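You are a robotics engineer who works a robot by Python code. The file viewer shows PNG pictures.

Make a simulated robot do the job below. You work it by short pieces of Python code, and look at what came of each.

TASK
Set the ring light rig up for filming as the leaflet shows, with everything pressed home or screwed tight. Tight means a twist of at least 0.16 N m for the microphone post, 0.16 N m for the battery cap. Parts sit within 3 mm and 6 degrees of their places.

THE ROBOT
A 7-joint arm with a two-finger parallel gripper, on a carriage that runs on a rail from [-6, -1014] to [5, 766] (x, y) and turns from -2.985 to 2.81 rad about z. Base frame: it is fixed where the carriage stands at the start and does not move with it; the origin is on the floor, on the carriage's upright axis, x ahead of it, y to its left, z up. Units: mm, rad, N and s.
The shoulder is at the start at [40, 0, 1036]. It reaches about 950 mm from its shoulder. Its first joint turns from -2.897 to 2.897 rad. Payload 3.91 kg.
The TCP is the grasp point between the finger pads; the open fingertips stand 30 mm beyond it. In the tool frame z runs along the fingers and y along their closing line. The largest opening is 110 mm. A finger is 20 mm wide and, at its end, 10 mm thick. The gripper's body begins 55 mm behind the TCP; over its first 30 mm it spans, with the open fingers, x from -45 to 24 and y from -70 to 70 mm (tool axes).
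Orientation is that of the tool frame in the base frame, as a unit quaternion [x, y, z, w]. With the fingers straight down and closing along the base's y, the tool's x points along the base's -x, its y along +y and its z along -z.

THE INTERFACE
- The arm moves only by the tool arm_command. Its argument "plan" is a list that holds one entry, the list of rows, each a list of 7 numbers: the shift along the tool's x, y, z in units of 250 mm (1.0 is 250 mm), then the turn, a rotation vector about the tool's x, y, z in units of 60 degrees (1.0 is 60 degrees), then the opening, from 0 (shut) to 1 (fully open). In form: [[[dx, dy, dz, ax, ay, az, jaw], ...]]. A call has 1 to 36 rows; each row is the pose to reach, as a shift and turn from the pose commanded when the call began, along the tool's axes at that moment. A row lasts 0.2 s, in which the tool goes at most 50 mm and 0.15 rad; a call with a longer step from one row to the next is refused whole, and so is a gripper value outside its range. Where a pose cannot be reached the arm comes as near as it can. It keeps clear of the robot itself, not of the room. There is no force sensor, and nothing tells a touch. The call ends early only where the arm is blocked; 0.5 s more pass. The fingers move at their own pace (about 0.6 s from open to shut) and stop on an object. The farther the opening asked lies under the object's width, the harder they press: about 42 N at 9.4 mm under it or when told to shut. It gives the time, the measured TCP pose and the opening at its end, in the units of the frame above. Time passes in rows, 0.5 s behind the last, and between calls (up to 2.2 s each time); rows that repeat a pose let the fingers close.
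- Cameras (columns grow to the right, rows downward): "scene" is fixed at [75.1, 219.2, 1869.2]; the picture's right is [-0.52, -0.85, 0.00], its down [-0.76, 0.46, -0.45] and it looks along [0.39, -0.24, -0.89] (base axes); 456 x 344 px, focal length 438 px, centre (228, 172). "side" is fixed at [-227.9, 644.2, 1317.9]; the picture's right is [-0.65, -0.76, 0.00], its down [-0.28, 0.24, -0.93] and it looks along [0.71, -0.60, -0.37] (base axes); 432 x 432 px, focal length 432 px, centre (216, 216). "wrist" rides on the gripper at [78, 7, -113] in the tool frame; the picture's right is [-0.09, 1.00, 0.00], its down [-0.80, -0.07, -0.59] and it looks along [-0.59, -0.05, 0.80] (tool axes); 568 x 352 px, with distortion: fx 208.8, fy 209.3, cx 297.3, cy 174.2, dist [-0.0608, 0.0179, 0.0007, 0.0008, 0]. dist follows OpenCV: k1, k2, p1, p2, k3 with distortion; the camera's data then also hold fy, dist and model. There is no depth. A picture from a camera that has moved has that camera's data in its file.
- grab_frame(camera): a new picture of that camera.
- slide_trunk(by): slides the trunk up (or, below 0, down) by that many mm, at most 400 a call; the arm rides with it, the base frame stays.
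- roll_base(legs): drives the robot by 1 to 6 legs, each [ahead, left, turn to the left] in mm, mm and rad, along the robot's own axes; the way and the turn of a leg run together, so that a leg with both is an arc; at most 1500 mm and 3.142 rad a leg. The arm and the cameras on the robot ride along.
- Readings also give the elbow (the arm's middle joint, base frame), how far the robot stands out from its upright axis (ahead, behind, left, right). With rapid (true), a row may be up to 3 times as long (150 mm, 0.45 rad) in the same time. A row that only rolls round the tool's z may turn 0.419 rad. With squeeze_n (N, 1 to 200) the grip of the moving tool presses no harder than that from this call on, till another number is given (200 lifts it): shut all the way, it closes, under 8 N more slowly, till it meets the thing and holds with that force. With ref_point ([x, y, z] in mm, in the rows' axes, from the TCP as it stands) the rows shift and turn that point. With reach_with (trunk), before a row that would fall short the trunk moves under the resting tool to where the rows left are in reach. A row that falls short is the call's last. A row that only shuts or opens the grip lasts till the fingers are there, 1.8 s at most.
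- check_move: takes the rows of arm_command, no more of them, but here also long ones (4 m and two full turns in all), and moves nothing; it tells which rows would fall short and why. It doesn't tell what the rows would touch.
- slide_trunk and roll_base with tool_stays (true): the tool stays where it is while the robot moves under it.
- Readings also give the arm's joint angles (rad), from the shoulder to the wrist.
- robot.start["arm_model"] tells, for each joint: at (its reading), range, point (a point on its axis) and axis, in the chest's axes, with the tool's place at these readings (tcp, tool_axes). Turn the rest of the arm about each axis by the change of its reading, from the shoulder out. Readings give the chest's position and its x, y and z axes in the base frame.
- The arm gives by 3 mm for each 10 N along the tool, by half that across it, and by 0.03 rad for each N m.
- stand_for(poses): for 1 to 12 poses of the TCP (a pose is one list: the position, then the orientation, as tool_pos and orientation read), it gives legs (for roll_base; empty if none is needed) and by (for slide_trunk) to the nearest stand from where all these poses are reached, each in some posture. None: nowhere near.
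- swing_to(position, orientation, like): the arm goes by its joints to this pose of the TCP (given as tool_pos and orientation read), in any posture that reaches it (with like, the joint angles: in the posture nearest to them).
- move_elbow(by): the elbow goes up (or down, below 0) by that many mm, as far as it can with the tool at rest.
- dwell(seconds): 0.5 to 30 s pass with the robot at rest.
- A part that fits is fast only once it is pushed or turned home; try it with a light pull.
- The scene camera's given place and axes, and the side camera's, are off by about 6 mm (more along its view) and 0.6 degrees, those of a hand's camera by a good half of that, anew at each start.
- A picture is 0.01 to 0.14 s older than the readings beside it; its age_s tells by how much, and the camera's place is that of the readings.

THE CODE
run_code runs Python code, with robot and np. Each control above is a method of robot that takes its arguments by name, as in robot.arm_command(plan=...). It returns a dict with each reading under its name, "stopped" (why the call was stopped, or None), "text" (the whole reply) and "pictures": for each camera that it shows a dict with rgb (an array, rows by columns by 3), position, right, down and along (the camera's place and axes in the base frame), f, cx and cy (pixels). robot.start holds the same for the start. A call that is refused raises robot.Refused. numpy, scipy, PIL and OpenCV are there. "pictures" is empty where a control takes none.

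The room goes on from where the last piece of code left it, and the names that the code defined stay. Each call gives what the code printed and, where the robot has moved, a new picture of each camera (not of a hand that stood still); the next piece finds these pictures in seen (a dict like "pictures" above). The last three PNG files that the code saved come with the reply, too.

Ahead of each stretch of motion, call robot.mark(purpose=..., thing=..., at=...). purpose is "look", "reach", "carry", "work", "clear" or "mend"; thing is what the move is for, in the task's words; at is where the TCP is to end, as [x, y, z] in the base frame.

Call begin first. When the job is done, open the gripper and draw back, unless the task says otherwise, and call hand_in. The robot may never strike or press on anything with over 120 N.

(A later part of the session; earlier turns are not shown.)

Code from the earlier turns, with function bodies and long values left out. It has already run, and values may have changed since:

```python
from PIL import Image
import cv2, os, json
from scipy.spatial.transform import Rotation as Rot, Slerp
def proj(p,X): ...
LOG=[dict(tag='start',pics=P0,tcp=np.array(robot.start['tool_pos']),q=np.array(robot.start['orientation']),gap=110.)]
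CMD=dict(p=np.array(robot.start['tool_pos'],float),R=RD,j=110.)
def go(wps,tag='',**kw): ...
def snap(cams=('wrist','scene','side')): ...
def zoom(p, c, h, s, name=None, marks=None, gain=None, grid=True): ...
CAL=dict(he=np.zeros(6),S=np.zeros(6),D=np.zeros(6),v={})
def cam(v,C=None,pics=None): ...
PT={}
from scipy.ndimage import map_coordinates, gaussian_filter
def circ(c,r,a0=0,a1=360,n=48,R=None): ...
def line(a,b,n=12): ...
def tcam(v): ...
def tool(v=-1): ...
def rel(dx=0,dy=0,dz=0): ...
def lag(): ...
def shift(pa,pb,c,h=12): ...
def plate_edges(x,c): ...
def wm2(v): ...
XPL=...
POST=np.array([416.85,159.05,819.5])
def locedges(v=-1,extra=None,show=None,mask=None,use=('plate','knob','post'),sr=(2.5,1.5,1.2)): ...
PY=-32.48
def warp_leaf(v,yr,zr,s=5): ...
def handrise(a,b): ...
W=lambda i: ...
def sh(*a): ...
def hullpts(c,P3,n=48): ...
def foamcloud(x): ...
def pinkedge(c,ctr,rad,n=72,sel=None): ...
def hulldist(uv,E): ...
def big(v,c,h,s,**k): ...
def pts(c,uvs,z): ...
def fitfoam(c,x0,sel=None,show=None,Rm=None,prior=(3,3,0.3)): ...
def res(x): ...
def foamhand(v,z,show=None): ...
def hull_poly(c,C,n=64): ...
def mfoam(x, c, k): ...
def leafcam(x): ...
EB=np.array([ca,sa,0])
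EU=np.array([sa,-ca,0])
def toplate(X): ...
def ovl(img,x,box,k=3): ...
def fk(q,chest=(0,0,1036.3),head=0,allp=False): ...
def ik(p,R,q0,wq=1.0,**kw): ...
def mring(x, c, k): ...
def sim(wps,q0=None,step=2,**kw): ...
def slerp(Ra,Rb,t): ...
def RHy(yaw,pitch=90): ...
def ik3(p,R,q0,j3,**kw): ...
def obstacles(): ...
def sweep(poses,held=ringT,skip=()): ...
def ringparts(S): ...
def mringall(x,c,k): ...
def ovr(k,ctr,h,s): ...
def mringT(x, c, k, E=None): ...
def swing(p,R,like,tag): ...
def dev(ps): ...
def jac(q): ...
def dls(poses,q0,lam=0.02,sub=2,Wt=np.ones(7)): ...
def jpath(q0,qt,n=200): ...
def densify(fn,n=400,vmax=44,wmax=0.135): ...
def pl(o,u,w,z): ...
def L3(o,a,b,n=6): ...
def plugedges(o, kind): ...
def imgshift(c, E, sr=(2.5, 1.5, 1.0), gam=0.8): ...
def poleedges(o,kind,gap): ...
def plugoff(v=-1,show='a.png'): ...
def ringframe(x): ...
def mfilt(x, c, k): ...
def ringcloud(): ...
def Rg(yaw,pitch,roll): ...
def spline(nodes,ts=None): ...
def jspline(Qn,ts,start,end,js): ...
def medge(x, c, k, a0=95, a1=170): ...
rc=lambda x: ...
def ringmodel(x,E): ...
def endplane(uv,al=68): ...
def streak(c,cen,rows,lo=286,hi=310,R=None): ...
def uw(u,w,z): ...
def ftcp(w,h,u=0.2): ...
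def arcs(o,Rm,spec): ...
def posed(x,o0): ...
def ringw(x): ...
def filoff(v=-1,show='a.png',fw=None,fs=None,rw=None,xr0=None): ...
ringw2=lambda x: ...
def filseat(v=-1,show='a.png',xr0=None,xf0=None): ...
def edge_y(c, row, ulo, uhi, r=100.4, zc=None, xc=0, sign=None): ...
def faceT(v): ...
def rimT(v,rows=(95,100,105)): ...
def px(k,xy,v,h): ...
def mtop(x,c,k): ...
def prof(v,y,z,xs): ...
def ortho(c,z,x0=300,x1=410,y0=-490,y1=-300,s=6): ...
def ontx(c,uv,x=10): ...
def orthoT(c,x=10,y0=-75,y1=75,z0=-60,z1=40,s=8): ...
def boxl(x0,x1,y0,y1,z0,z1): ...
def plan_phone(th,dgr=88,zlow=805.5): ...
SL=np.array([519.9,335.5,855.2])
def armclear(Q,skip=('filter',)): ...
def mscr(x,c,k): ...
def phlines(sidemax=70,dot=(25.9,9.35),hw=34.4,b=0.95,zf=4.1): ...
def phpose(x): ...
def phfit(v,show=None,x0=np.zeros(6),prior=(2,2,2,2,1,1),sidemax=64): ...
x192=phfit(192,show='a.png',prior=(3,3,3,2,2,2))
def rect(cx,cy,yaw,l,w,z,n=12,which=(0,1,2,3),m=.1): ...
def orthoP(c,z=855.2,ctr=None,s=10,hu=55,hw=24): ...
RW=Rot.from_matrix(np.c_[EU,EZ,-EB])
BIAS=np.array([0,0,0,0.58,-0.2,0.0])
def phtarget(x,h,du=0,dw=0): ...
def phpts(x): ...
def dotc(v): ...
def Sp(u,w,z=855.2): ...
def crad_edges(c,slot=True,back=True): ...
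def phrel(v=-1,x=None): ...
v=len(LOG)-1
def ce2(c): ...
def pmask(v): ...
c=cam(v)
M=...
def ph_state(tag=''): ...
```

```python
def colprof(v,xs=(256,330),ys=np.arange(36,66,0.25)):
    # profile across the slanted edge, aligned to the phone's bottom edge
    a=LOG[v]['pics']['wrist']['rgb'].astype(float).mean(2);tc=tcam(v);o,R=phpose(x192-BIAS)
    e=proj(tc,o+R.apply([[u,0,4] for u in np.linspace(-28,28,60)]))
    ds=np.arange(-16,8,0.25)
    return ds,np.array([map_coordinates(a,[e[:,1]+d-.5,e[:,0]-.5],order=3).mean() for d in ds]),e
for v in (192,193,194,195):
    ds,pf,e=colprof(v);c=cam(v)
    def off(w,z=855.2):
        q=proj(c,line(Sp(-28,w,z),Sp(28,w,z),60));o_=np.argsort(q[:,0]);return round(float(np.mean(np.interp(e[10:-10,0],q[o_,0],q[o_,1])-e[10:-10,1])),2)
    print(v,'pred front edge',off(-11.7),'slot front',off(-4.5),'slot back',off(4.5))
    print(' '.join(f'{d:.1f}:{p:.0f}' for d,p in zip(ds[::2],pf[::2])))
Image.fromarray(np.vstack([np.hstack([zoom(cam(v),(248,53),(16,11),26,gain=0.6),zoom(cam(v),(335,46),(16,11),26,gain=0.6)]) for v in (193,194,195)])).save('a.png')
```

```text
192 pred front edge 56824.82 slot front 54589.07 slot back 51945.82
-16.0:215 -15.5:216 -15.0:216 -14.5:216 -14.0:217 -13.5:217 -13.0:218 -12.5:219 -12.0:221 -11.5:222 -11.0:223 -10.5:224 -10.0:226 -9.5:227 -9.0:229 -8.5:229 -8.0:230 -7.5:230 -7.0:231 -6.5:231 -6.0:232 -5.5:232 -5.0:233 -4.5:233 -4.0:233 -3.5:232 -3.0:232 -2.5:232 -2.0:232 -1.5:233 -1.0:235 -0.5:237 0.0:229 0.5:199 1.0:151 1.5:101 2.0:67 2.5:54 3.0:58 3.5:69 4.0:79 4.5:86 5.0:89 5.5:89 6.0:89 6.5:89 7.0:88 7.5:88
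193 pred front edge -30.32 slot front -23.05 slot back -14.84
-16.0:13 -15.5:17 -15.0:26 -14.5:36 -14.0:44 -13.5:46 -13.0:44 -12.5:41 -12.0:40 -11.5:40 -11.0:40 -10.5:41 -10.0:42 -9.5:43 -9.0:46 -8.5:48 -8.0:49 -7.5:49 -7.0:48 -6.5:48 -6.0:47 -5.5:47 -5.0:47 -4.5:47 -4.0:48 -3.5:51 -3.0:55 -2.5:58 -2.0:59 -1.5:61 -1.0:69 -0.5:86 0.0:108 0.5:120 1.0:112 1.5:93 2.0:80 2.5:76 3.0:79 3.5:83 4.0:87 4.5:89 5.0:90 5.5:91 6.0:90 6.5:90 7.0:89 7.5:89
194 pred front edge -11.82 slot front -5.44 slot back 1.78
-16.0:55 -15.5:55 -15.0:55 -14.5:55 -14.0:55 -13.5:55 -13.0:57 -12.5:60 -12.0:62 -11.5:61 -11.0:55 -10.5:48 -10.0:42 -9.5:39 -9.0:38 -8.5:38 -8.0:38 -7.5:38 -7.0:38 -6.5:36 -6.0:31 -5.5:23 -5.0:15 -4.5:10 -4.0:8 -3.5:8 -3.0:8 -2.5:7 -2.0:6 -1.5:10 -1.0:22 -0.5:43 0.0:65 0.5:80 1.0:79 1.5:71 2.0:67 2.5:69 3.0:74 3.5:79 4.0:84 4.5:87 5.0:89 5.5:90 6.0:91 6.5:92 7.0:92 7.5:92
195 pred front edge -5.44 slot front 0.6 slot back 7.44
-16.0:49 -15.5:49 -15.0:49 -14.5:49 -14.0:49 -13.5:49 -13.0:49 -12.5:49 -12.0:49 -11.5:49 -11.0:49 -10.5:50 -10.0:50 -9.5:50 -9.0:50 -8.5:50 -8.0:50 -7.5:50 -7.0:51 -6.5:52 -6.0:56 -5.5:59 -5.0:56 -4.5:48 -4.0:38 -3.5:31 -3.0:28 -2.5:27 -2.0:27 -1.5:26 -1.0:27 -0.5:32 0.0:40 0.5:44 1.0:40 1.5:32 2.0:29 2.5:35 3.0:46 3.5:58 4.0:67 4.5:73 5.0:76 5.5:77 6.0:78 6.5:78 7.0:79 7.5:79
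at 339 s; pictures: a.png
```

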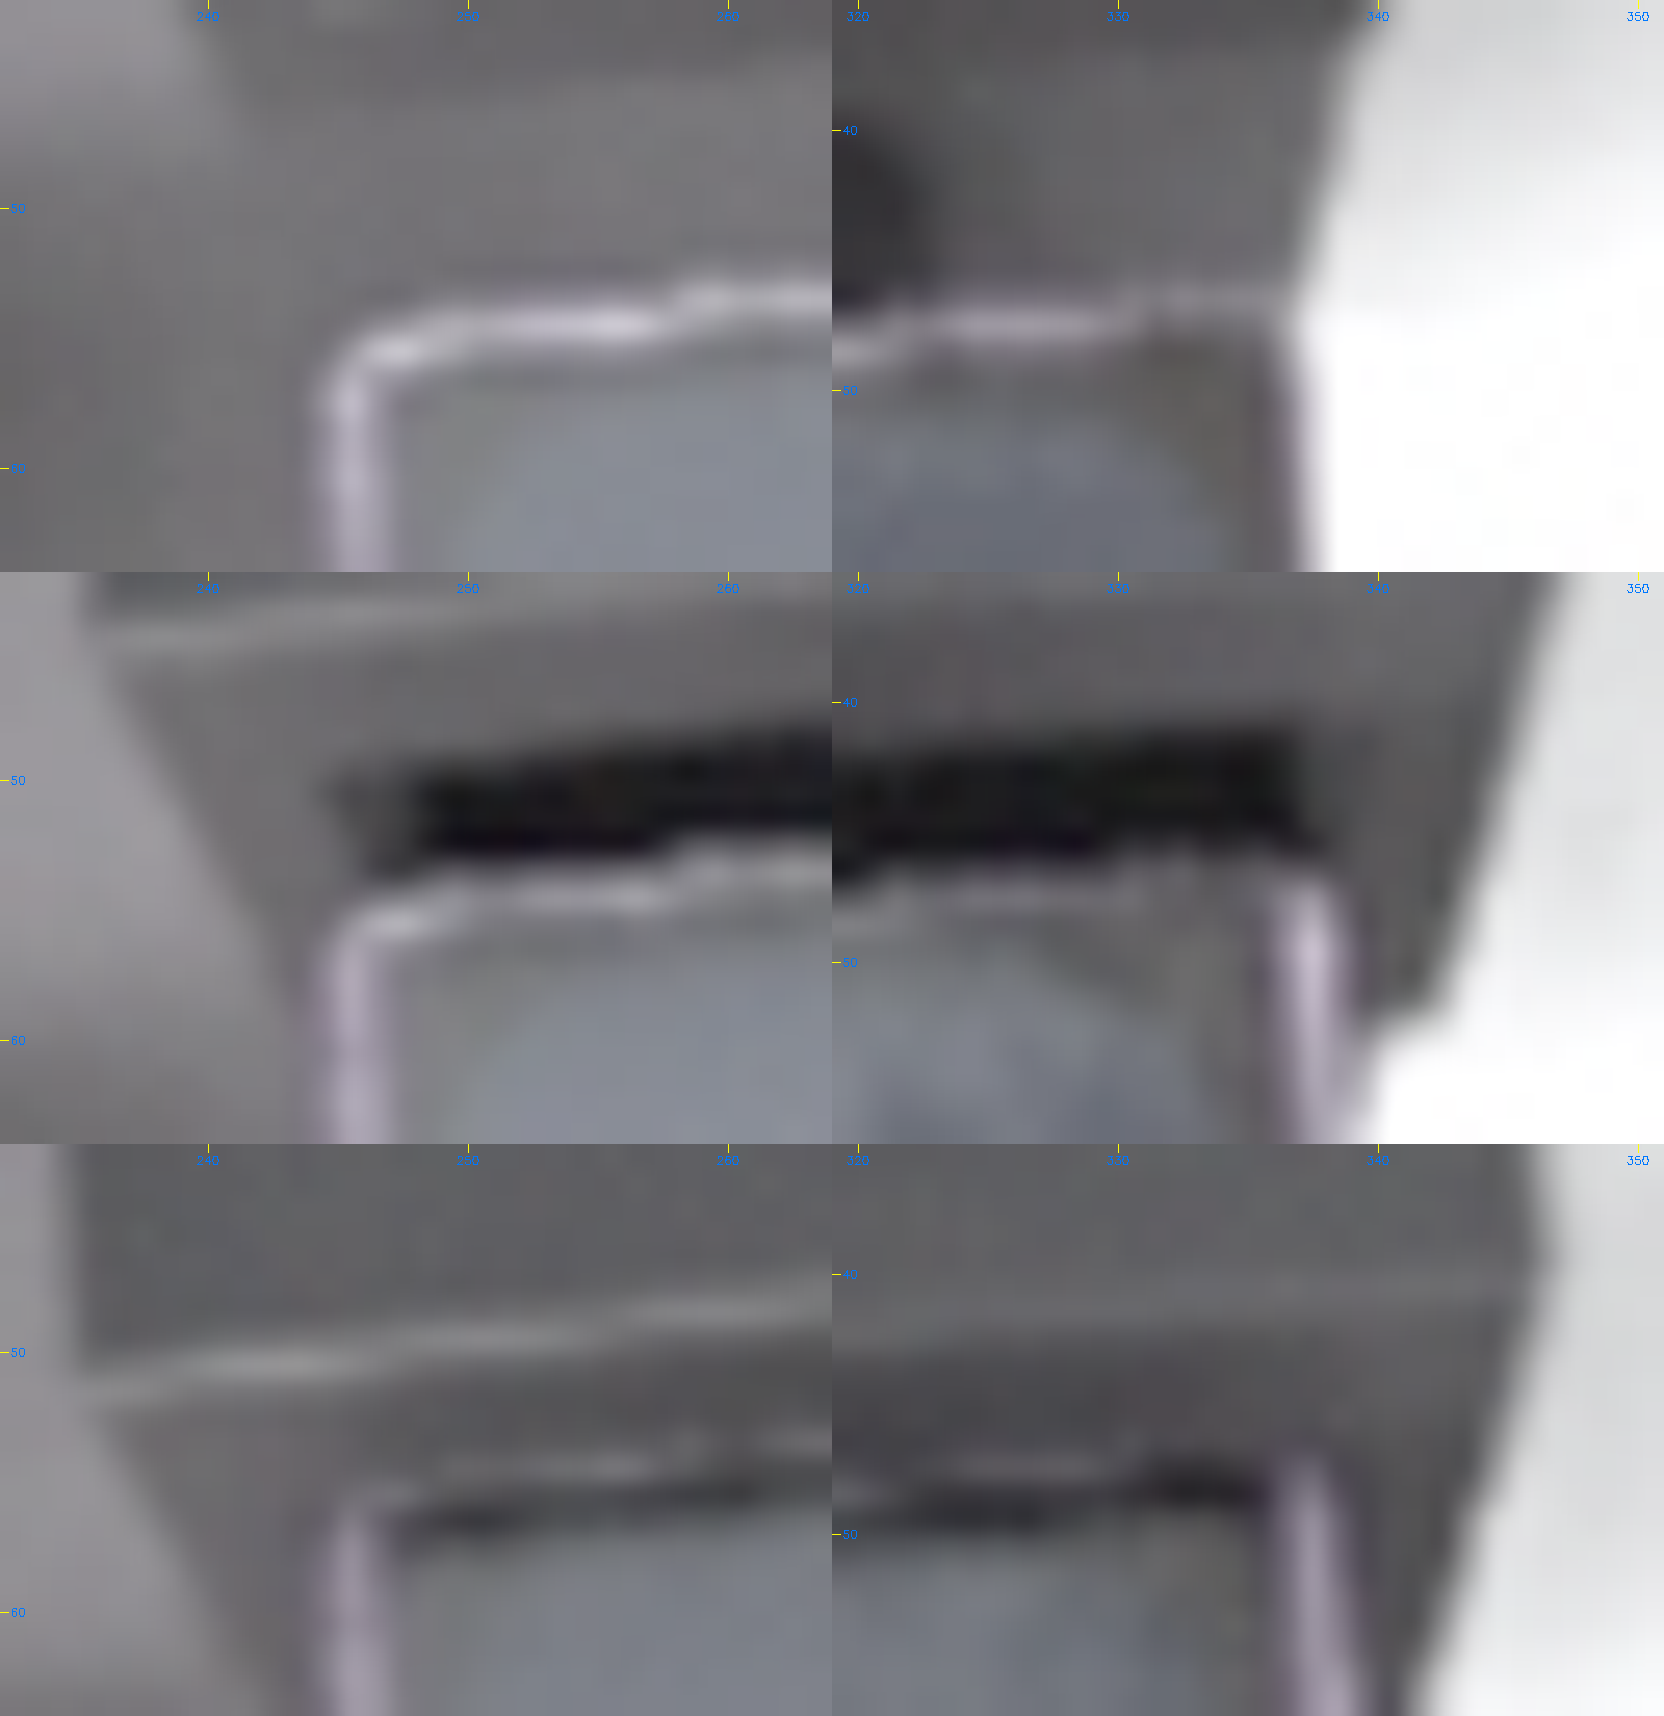

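```python
robot.mark(purpose='mend',thing='phone',at=list(map(float,CMD['p']+2.6*EB+[0,0,3.4])))
b=CMD['p'].copy()
go([dict(p=b+0.5*EB+[0,0,3.8],v=4),dict(p=b+2.6*EB+[0,0,3.4],v=0.75)],'phone slide');ph_state()
ds,pf,e=colprof(len(LOG)-1);print(' '.join(f'{d:.1f}:{p:.0f}' for d,p in zip(ds[::2],pf[::2])))
```

```text
[196] phone slide t=339.7 tcp=[501.2 347.1 946.7] err=[-1.909  0.743 -0.467] rerr(deg)=[-0.007  0.043 -0.182] gap=70.4 stopped=None J=[-0.904, 0.675, 0.028, 1.707, -1.136, 1.066, 2.241]
fit [ 1.057 -0.412  1.339  0.026  0.026  0.094] sd [0.186 0.126 0.118 0.035 0.049 0.067] n [110] med px 0.1
phone (array([-0.25,  0.01, -0.  ]), array([-0.11, -0.02,  0.03])) dot [293.058  83.274  10.245] lag u,w,z [ 0.4  -2.01 -0.47]
-16.0:52 -15.5:52 -15.0:52 -14.5:52 -14.0:52 -13.5:52 -13.0:52 -12.5:52 -12.0:52 -11.5:53 -11.0:53 -10.5:53 -10.0:53 -9.5:53 -9.0:53 -8.5:53 -8.0:54 -7.5:56 -7.0:59 -6.5:61 -6.0:58 -5.5:50 -5.0:42 -4.5:35 -4.0:33 -3.5:32 -3.0:32 -2.5:31 -2.0:31 -1.5:30 -1.0:29 -0.5:30 0.0:35 0.5:39 1.0:35 1.5:27 2.0:22 2.5:26 3.0:38 3.5:51 4.0:62 4.5:71 5.0:75 5.5:77 6.0:79 6.5:79 7.0:80 7.5:80
at 340 s; pictures: scene, wrist, side, a.png
```

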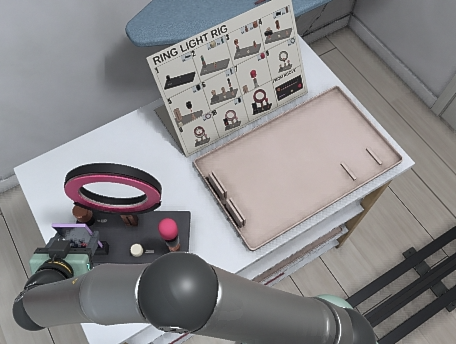

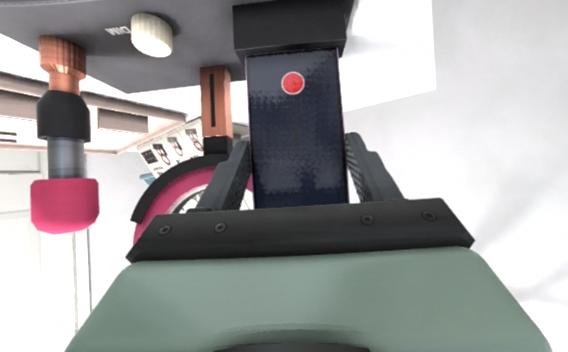

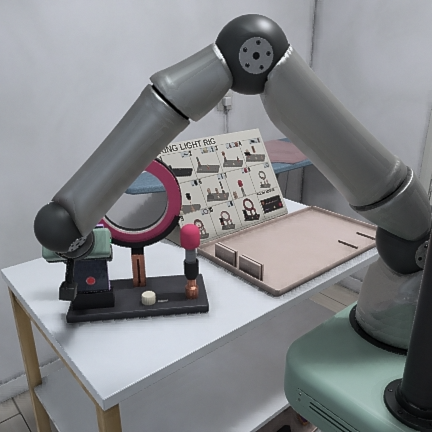

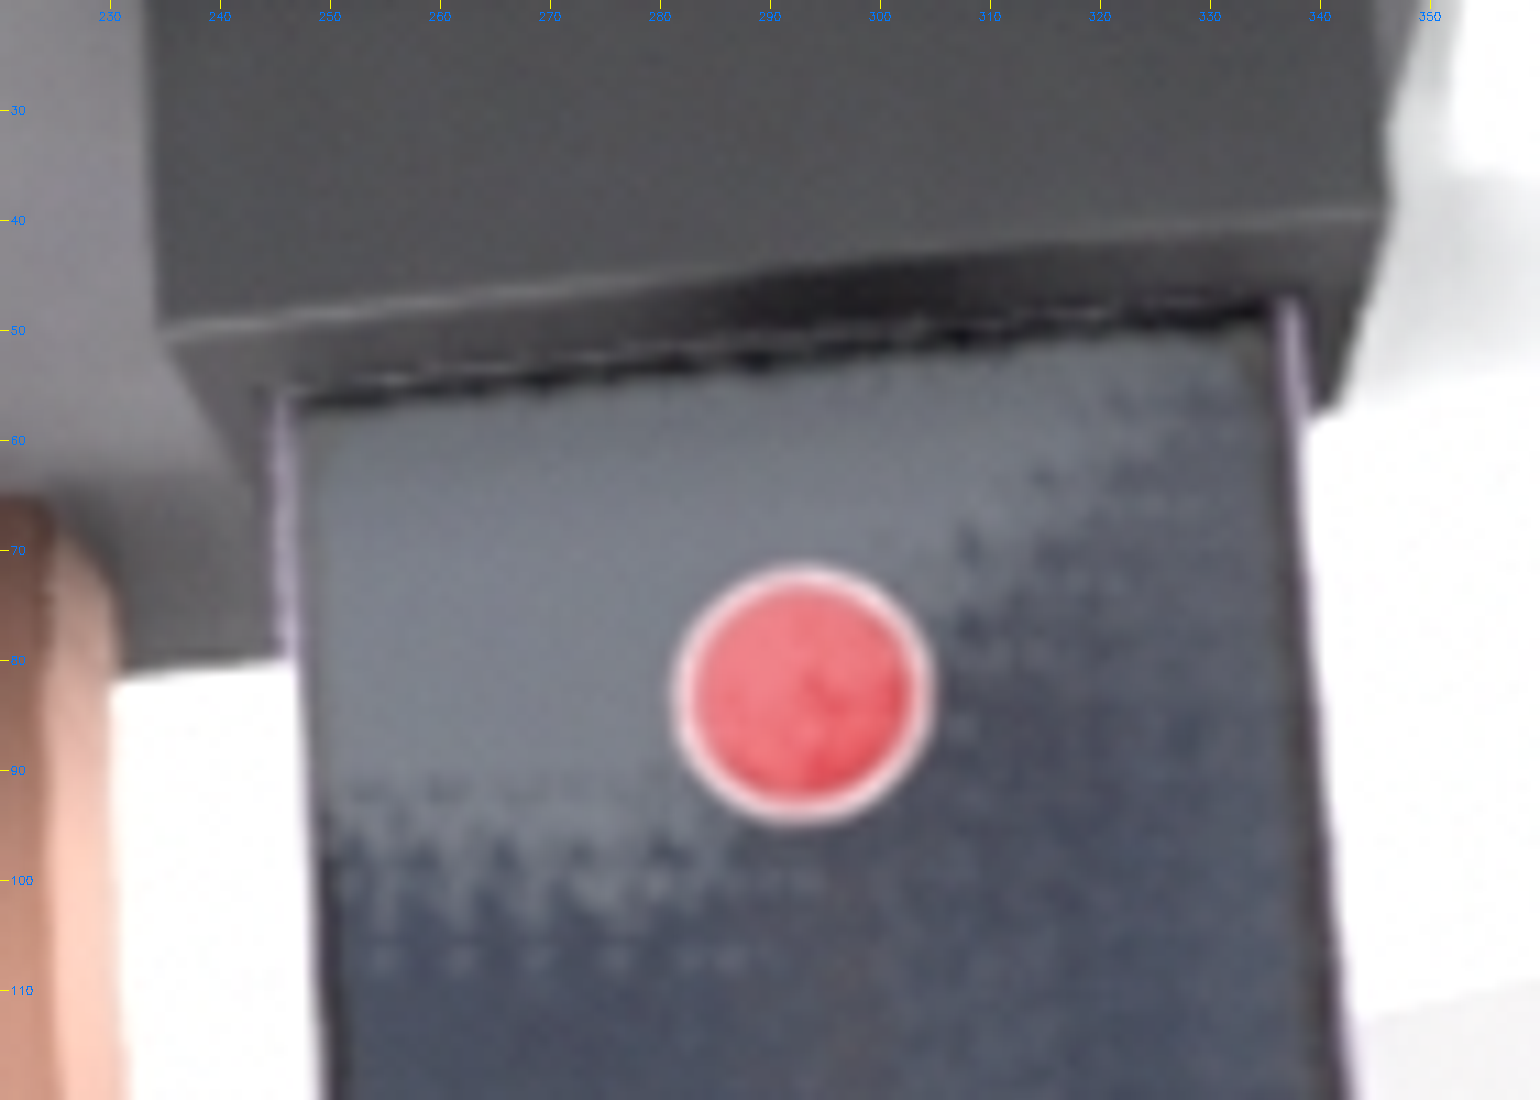

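```python
oT,RT=phpose(x192-BIAS);cornT=oT+RT.apply([35.8,0,0])
def about(ptT,dR,dp=np.zeros(3),base=None):
    b=base or CMD;w=b['p']+b['R'].apply(ptT)+dp;R=dR*b['R'];return dict(p=w-R.apply(ptT),R=R)
B196=dict(CMD)
t1=about(cornT,Rot.from_rotvec(EB*np.radians(2.5)),-1.3*EU+[0,0,-0.2]);t2=about(cornT,Rot.from_rotvec(EB*np.radians(2.5)),-1.3*EU+[0,0,-1.2])
go([dict(t1,v=2,w=0.016),dict(t2,v=1)],'phone corner');ph_state()
pt,Rt=tool();d=pt+Rt.apply(cornT)-SL;print('corner',d@EU,d@EB,d[2])
```

```text
[197] phone corner t=340.8 tcp=[502.5 343.2 948.2] err=[ 0.87  -0.833  0.757] rerr(deg)=[-0.02   0.14  -0.043] gap=70.4 stopped=None J=[-0.908, 0.66, 0.017, 1.74, -1.162, 1.033, 2.299]
fit [ 0.889 -0.747 -0.39   0.06   0.154 -0.004] sd [0.187 0.124 0.134 0.043 0.071 0.043] n [110] med px 0.1
phone (array([-1.32,  1.34, -0.51]), array([-0.24, -0.04, -2.4 ])) dot [293.068  83.277  10.218] lag u,w,z [0.24 1.18 0.76]
corner 34.446207315101745 1.3188513944616815 -2.0078739599855453
at 341 s; pictures: scene, wrist, side, a.png
```

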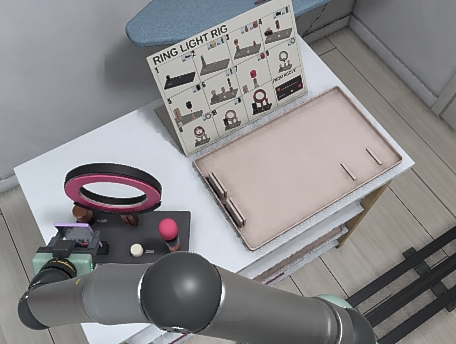

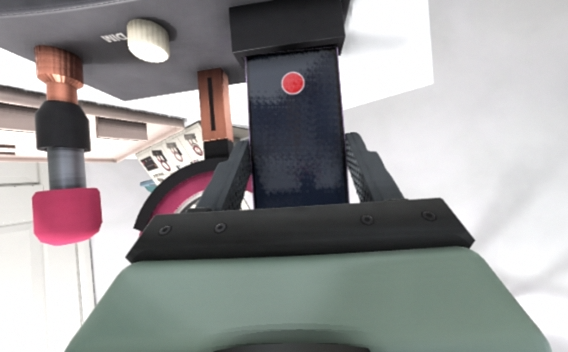

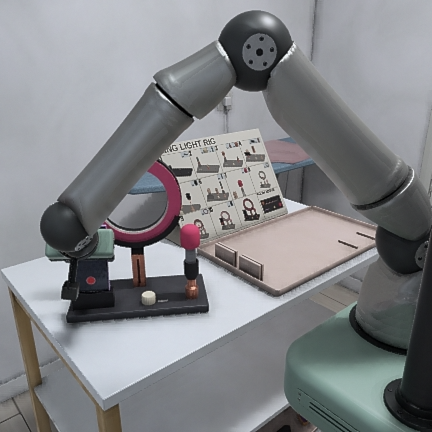

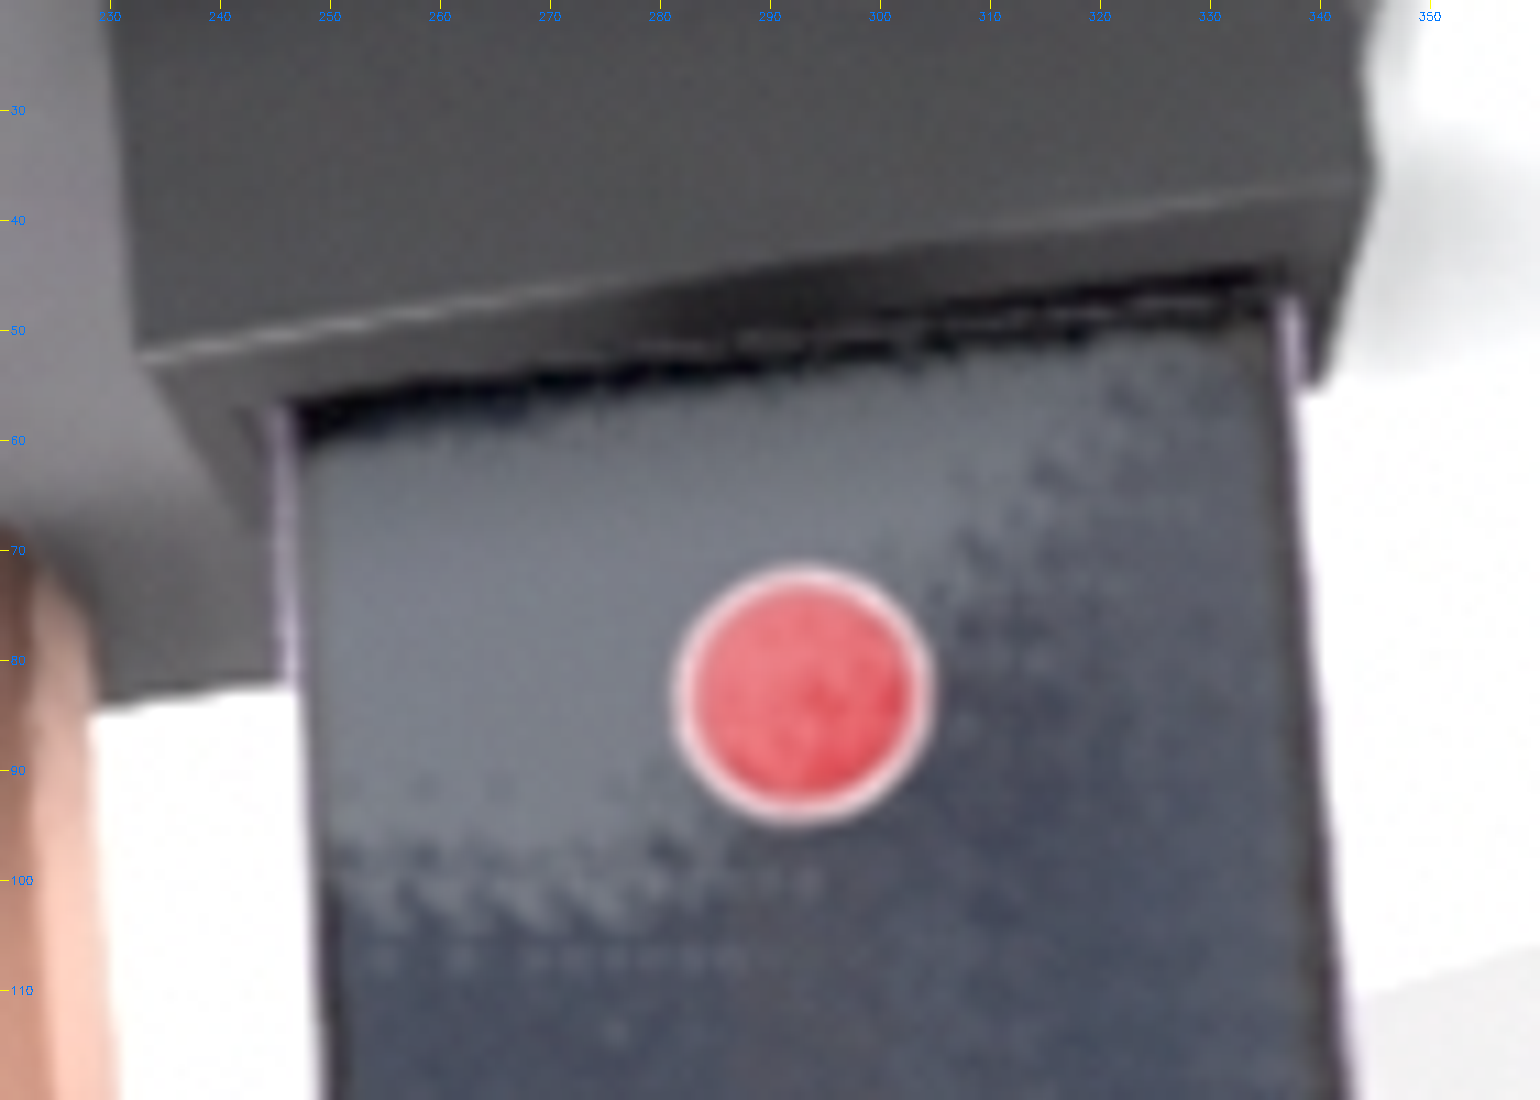

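```python
robot.mark(purpose='carry',thing='phone',at=list(map(float,CMD['p']+[0,0,-19])))
I0=Rot.identity();un=Rot.from_rotvec(-EB*np.radians(2.5))
t1=about(cornT,I0,2.3*EU+[0,0,-0.2]);t2=about(cornT,un,2.5*EU-0.2*EB+[0,0,-0.6]);t3=about(cornT,un,2.0*EU-0.3*EB+[0,0,-4])
go([dict(t1,v=1.3),dict(t2,v=2,w=0.016),dict(t3,v=2)],'phone upright');ph_state()
```

```text
[198] phone upright t=342.4 tcp=[503.3 345.1 941.6] err=[ 0.82  -0.827 -0.367] rerr(deg)=[0.108 0.062 0.141] gap=70.4 stopped=None J=[-0.906, 0.682, 0.023, 1.716, -1.143, 1.056, 2.255]
fit [ 0.274 -0.254 -0.26   0.153  0.139  0.016] sd [0.188 0.127 0.119 0.042 0.083 0.046] n [108] med px 0.12
phone (array([ 0.69,  1.17, -5.7 ]), array([-0.33,  0.09, -0.1 ])) dot [293.042  83.25   10.269] lag u,w,z [ 0.26  1.14 -0.37]
at 342 s; pictures: scene, wrist, side, a.png
```

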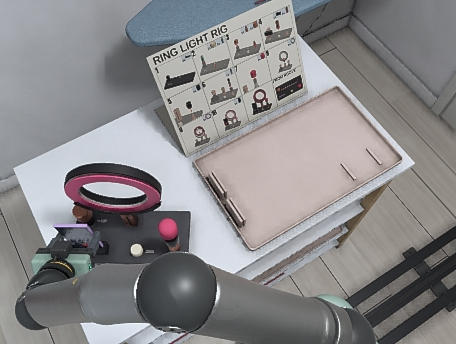

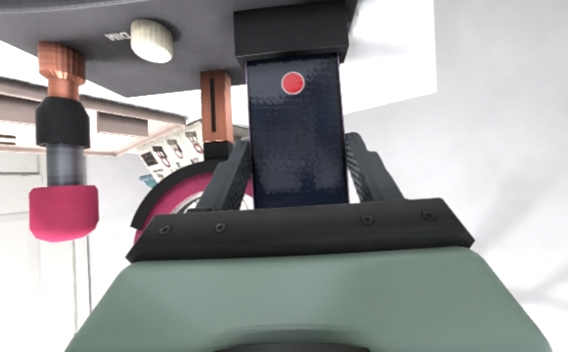

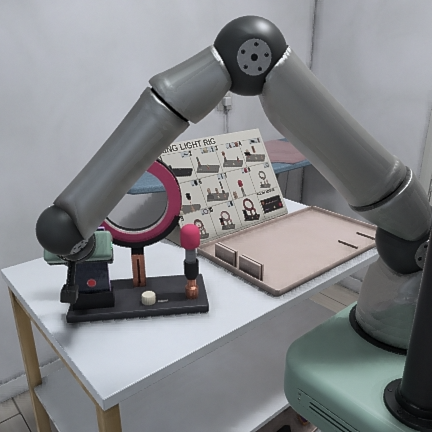

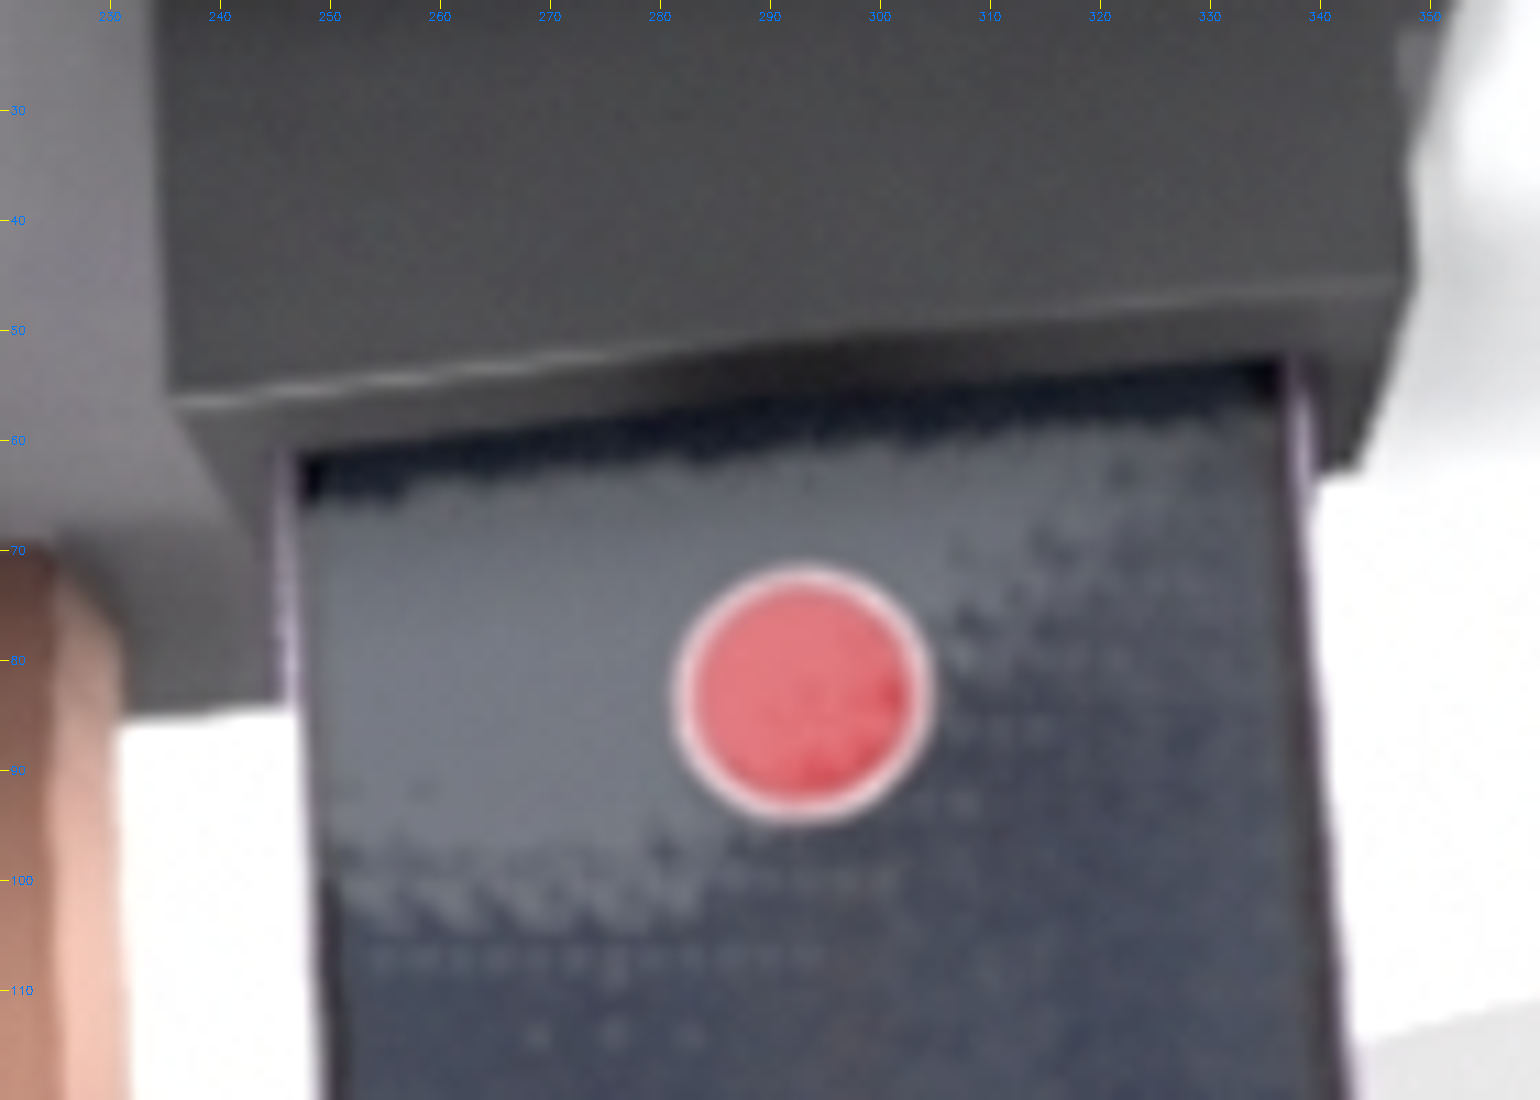

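```python
b=CMD['p'].copy()
go([dict(p=b-0.3*EU-0.2*EB+[0,0,-12],v=5,b=2),dict(p=b-0.3*EU-0.2*EB+[0,0,-17.5],v=2.5)],'phone floor');ph_state()
```

```text
[199] phone floor t=343.6 tcp=[504.1 344.5 927.3] err=[ 1.627 -1.788  2.833] rerr(deg)=[ 0.079 -0.037  0.155] gap=70.4 stopped=None J=[-0.911, 0.712, 0.016, 1.714, -1.157, 1.044, 2.285]
fit [ 0.47   0.099  0.643  0.12   0.226 -0.037] sd [0.187 0.122 0.107 0.042 0.087 0.055] n [110] med px 0.12
phone (array([  0.61,   1.26, -20.87]), array([-0.19,  0.04, -0.02])) dot [293.063  84.454   9.449] lag u,w,z [0.63 2.33 2.83]
at 344 s; pictures: scene, wrist, side, a.png
```

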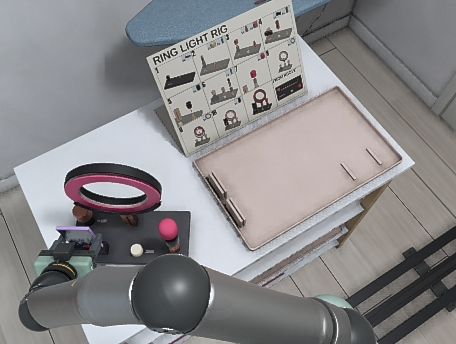

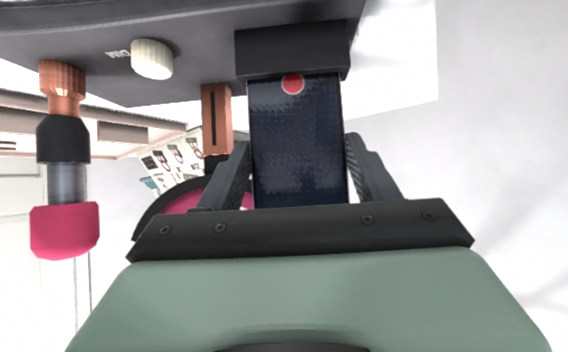

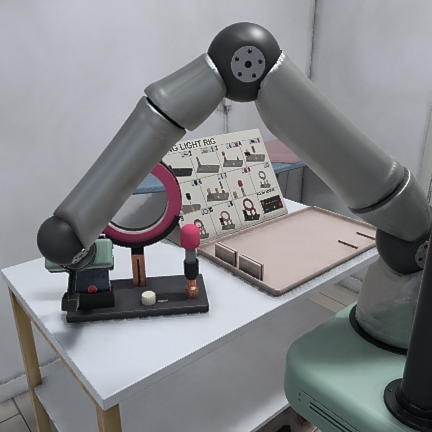

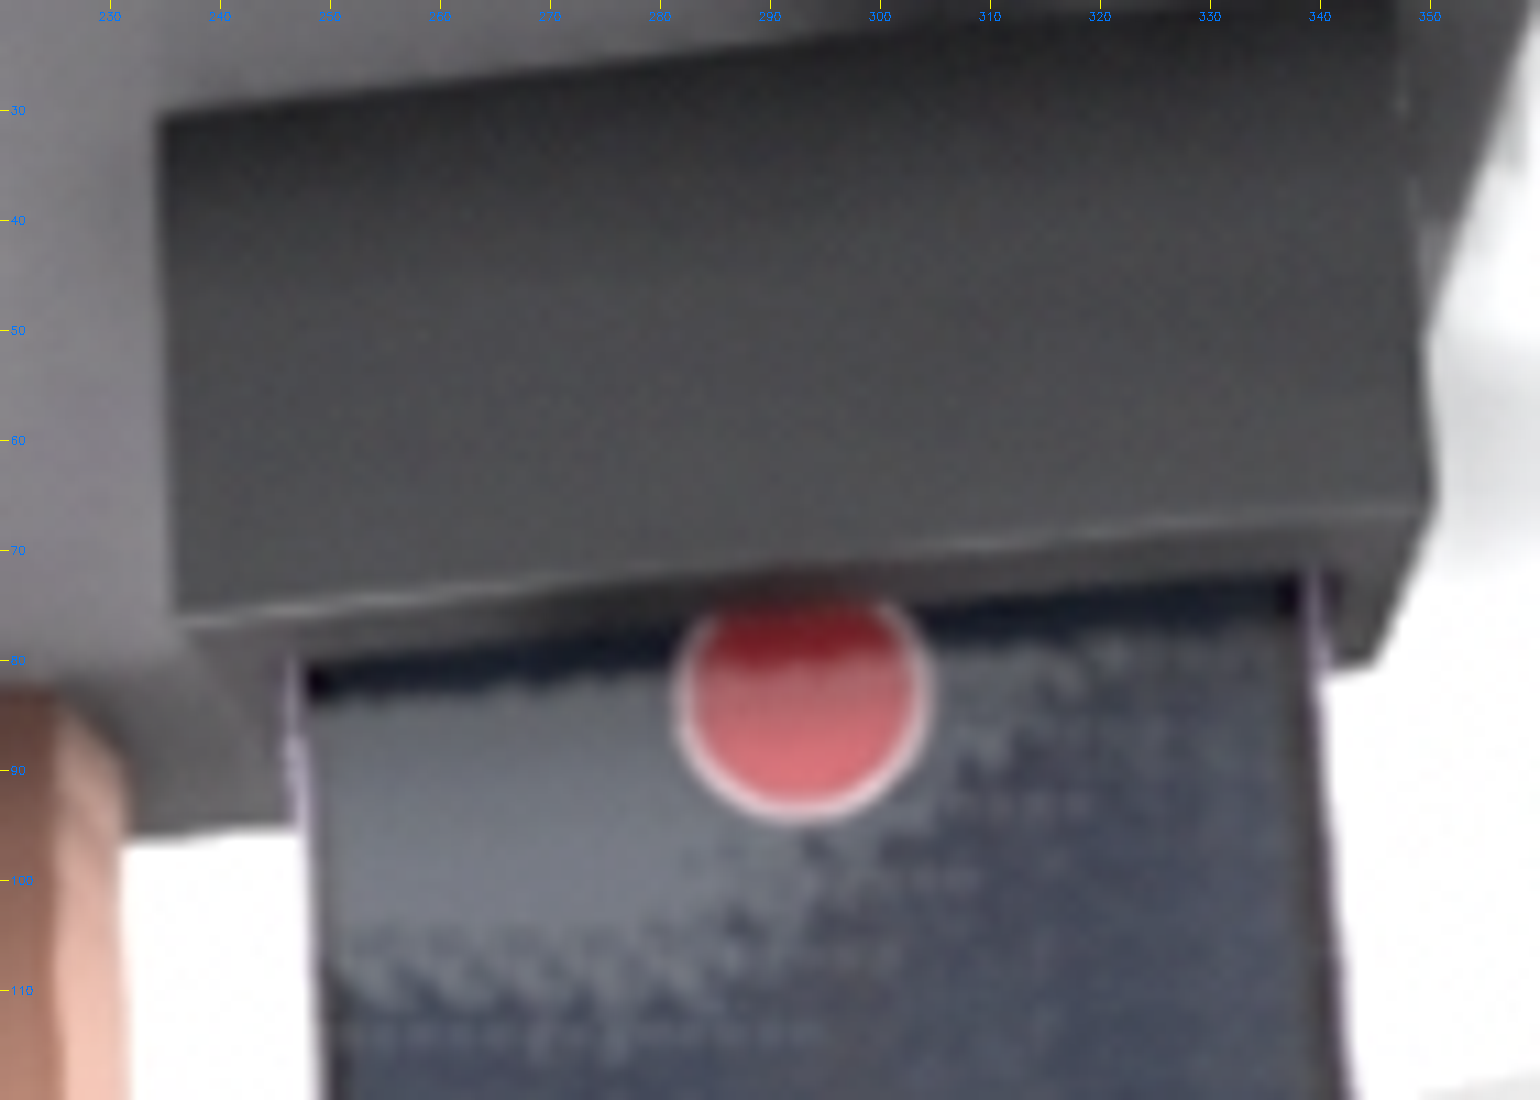

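```python
robot.mark(purpose='work',thing='phone',at=list(map(float,rel(dz=-4))))
zfloor=CMD['p'][2]+2.33
go([dict(p=rel(dz=-4),v=2,hold=1)],'phone press');ph_state()
```

```text
[200] phone press t=344.3 tcp=[503.6 344.9 927.1] err=[ 1.127 -1.388  6.633] rerr(deg)=[-0.261 -0.472  0.057] gap=70.4 stopped=None J=[-0.916, 0.716, 0.014, 1.714, -1.161, 1.049, 2.29]
fit [ 0.102 -0.152 -0.448  0.203  0.198 -0.001] sd [0.162 0.12  0.107 0.04  0.079 0.044] n [109] med px 0.11
phone (array([  0.58,   1.34, -20.88]), array([ 0.26,  0.  , -0.04])) dot [292.958  84.619   9.31 ] lag u,w,z [0.57 1.7  6.63]
at 344 s; pictures: scene, wrist, side, a.png
```

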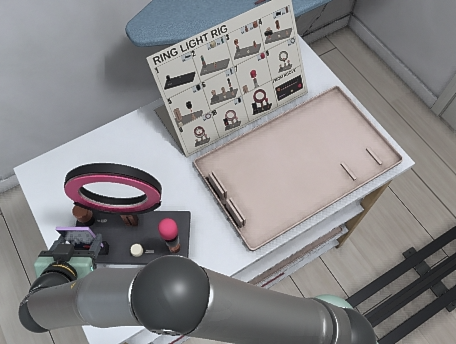

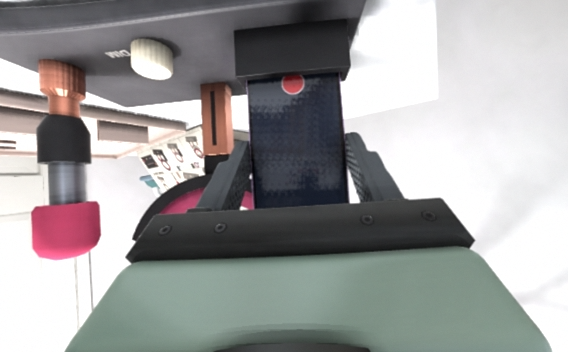

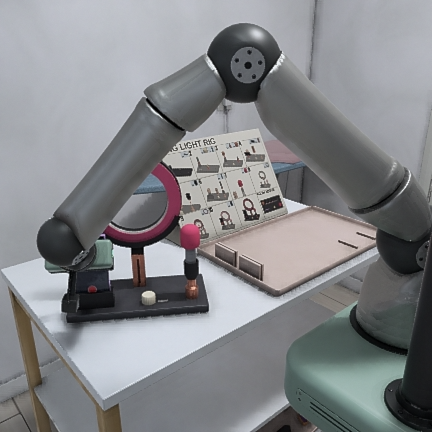

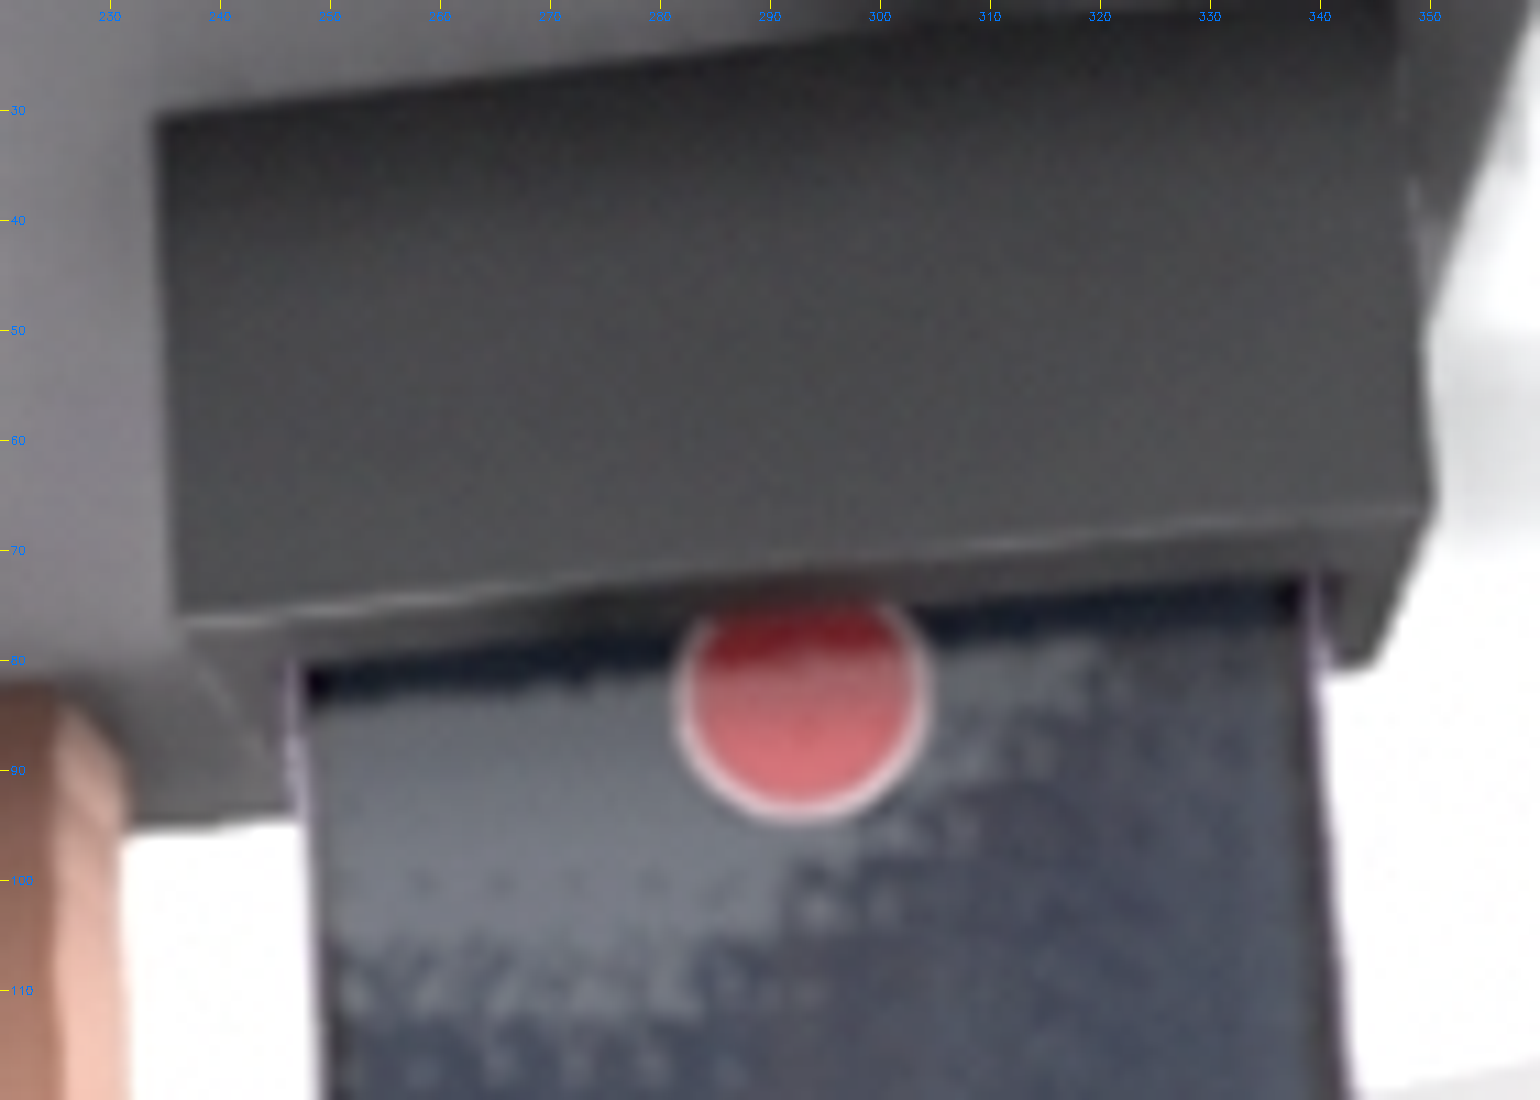

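```python
b=CMD['p'].copy()
go([dict(p=[b[0],b[1],zfloor-1],v=5.5),dict(p=[b[0],b[1],zfloor+1.4],v=1.3)],'phone pull');ph_state()
print(shift(LOG[199]['pics']['wrist'],LOG[-1]['pics']['wrist'],(243,55),(14,28)),shift(LOG[199]['pics']['wrist'],LOG[-1]['pics']['wrist'],(293,90),(12,7)))
```

```text
[201] phone pull t=345.1 tcp=[504.3 344.5 927.5] err=[ 1.827 -1.788 -0.697] rerr(deg)=[ 0.057  0.077 -0.006] gap=70.4 stopped=None J=[-0.911, 0.709, 0.016, 1.716, -1.155, 1.042, 2.281]
fit [-0.526  0.204 -0.28   0.183  0.21  -0.002] sd [0.185 0.123 0.108 0.043 0.093 0.045] n [110] med px 0.14
phone (array([  0.58,   1.25, -20.7 ]), array([-0.35,  0.02, -0.03])) dot [293.045  84.474   9.403] lag u,w,z [ 0.53  2.5  -0.7 ]
[-0.052  0.055  0.999] [-0.004 -0.052  0.999]
at 345 s; pictures: scene, wrist, side, a.png
```

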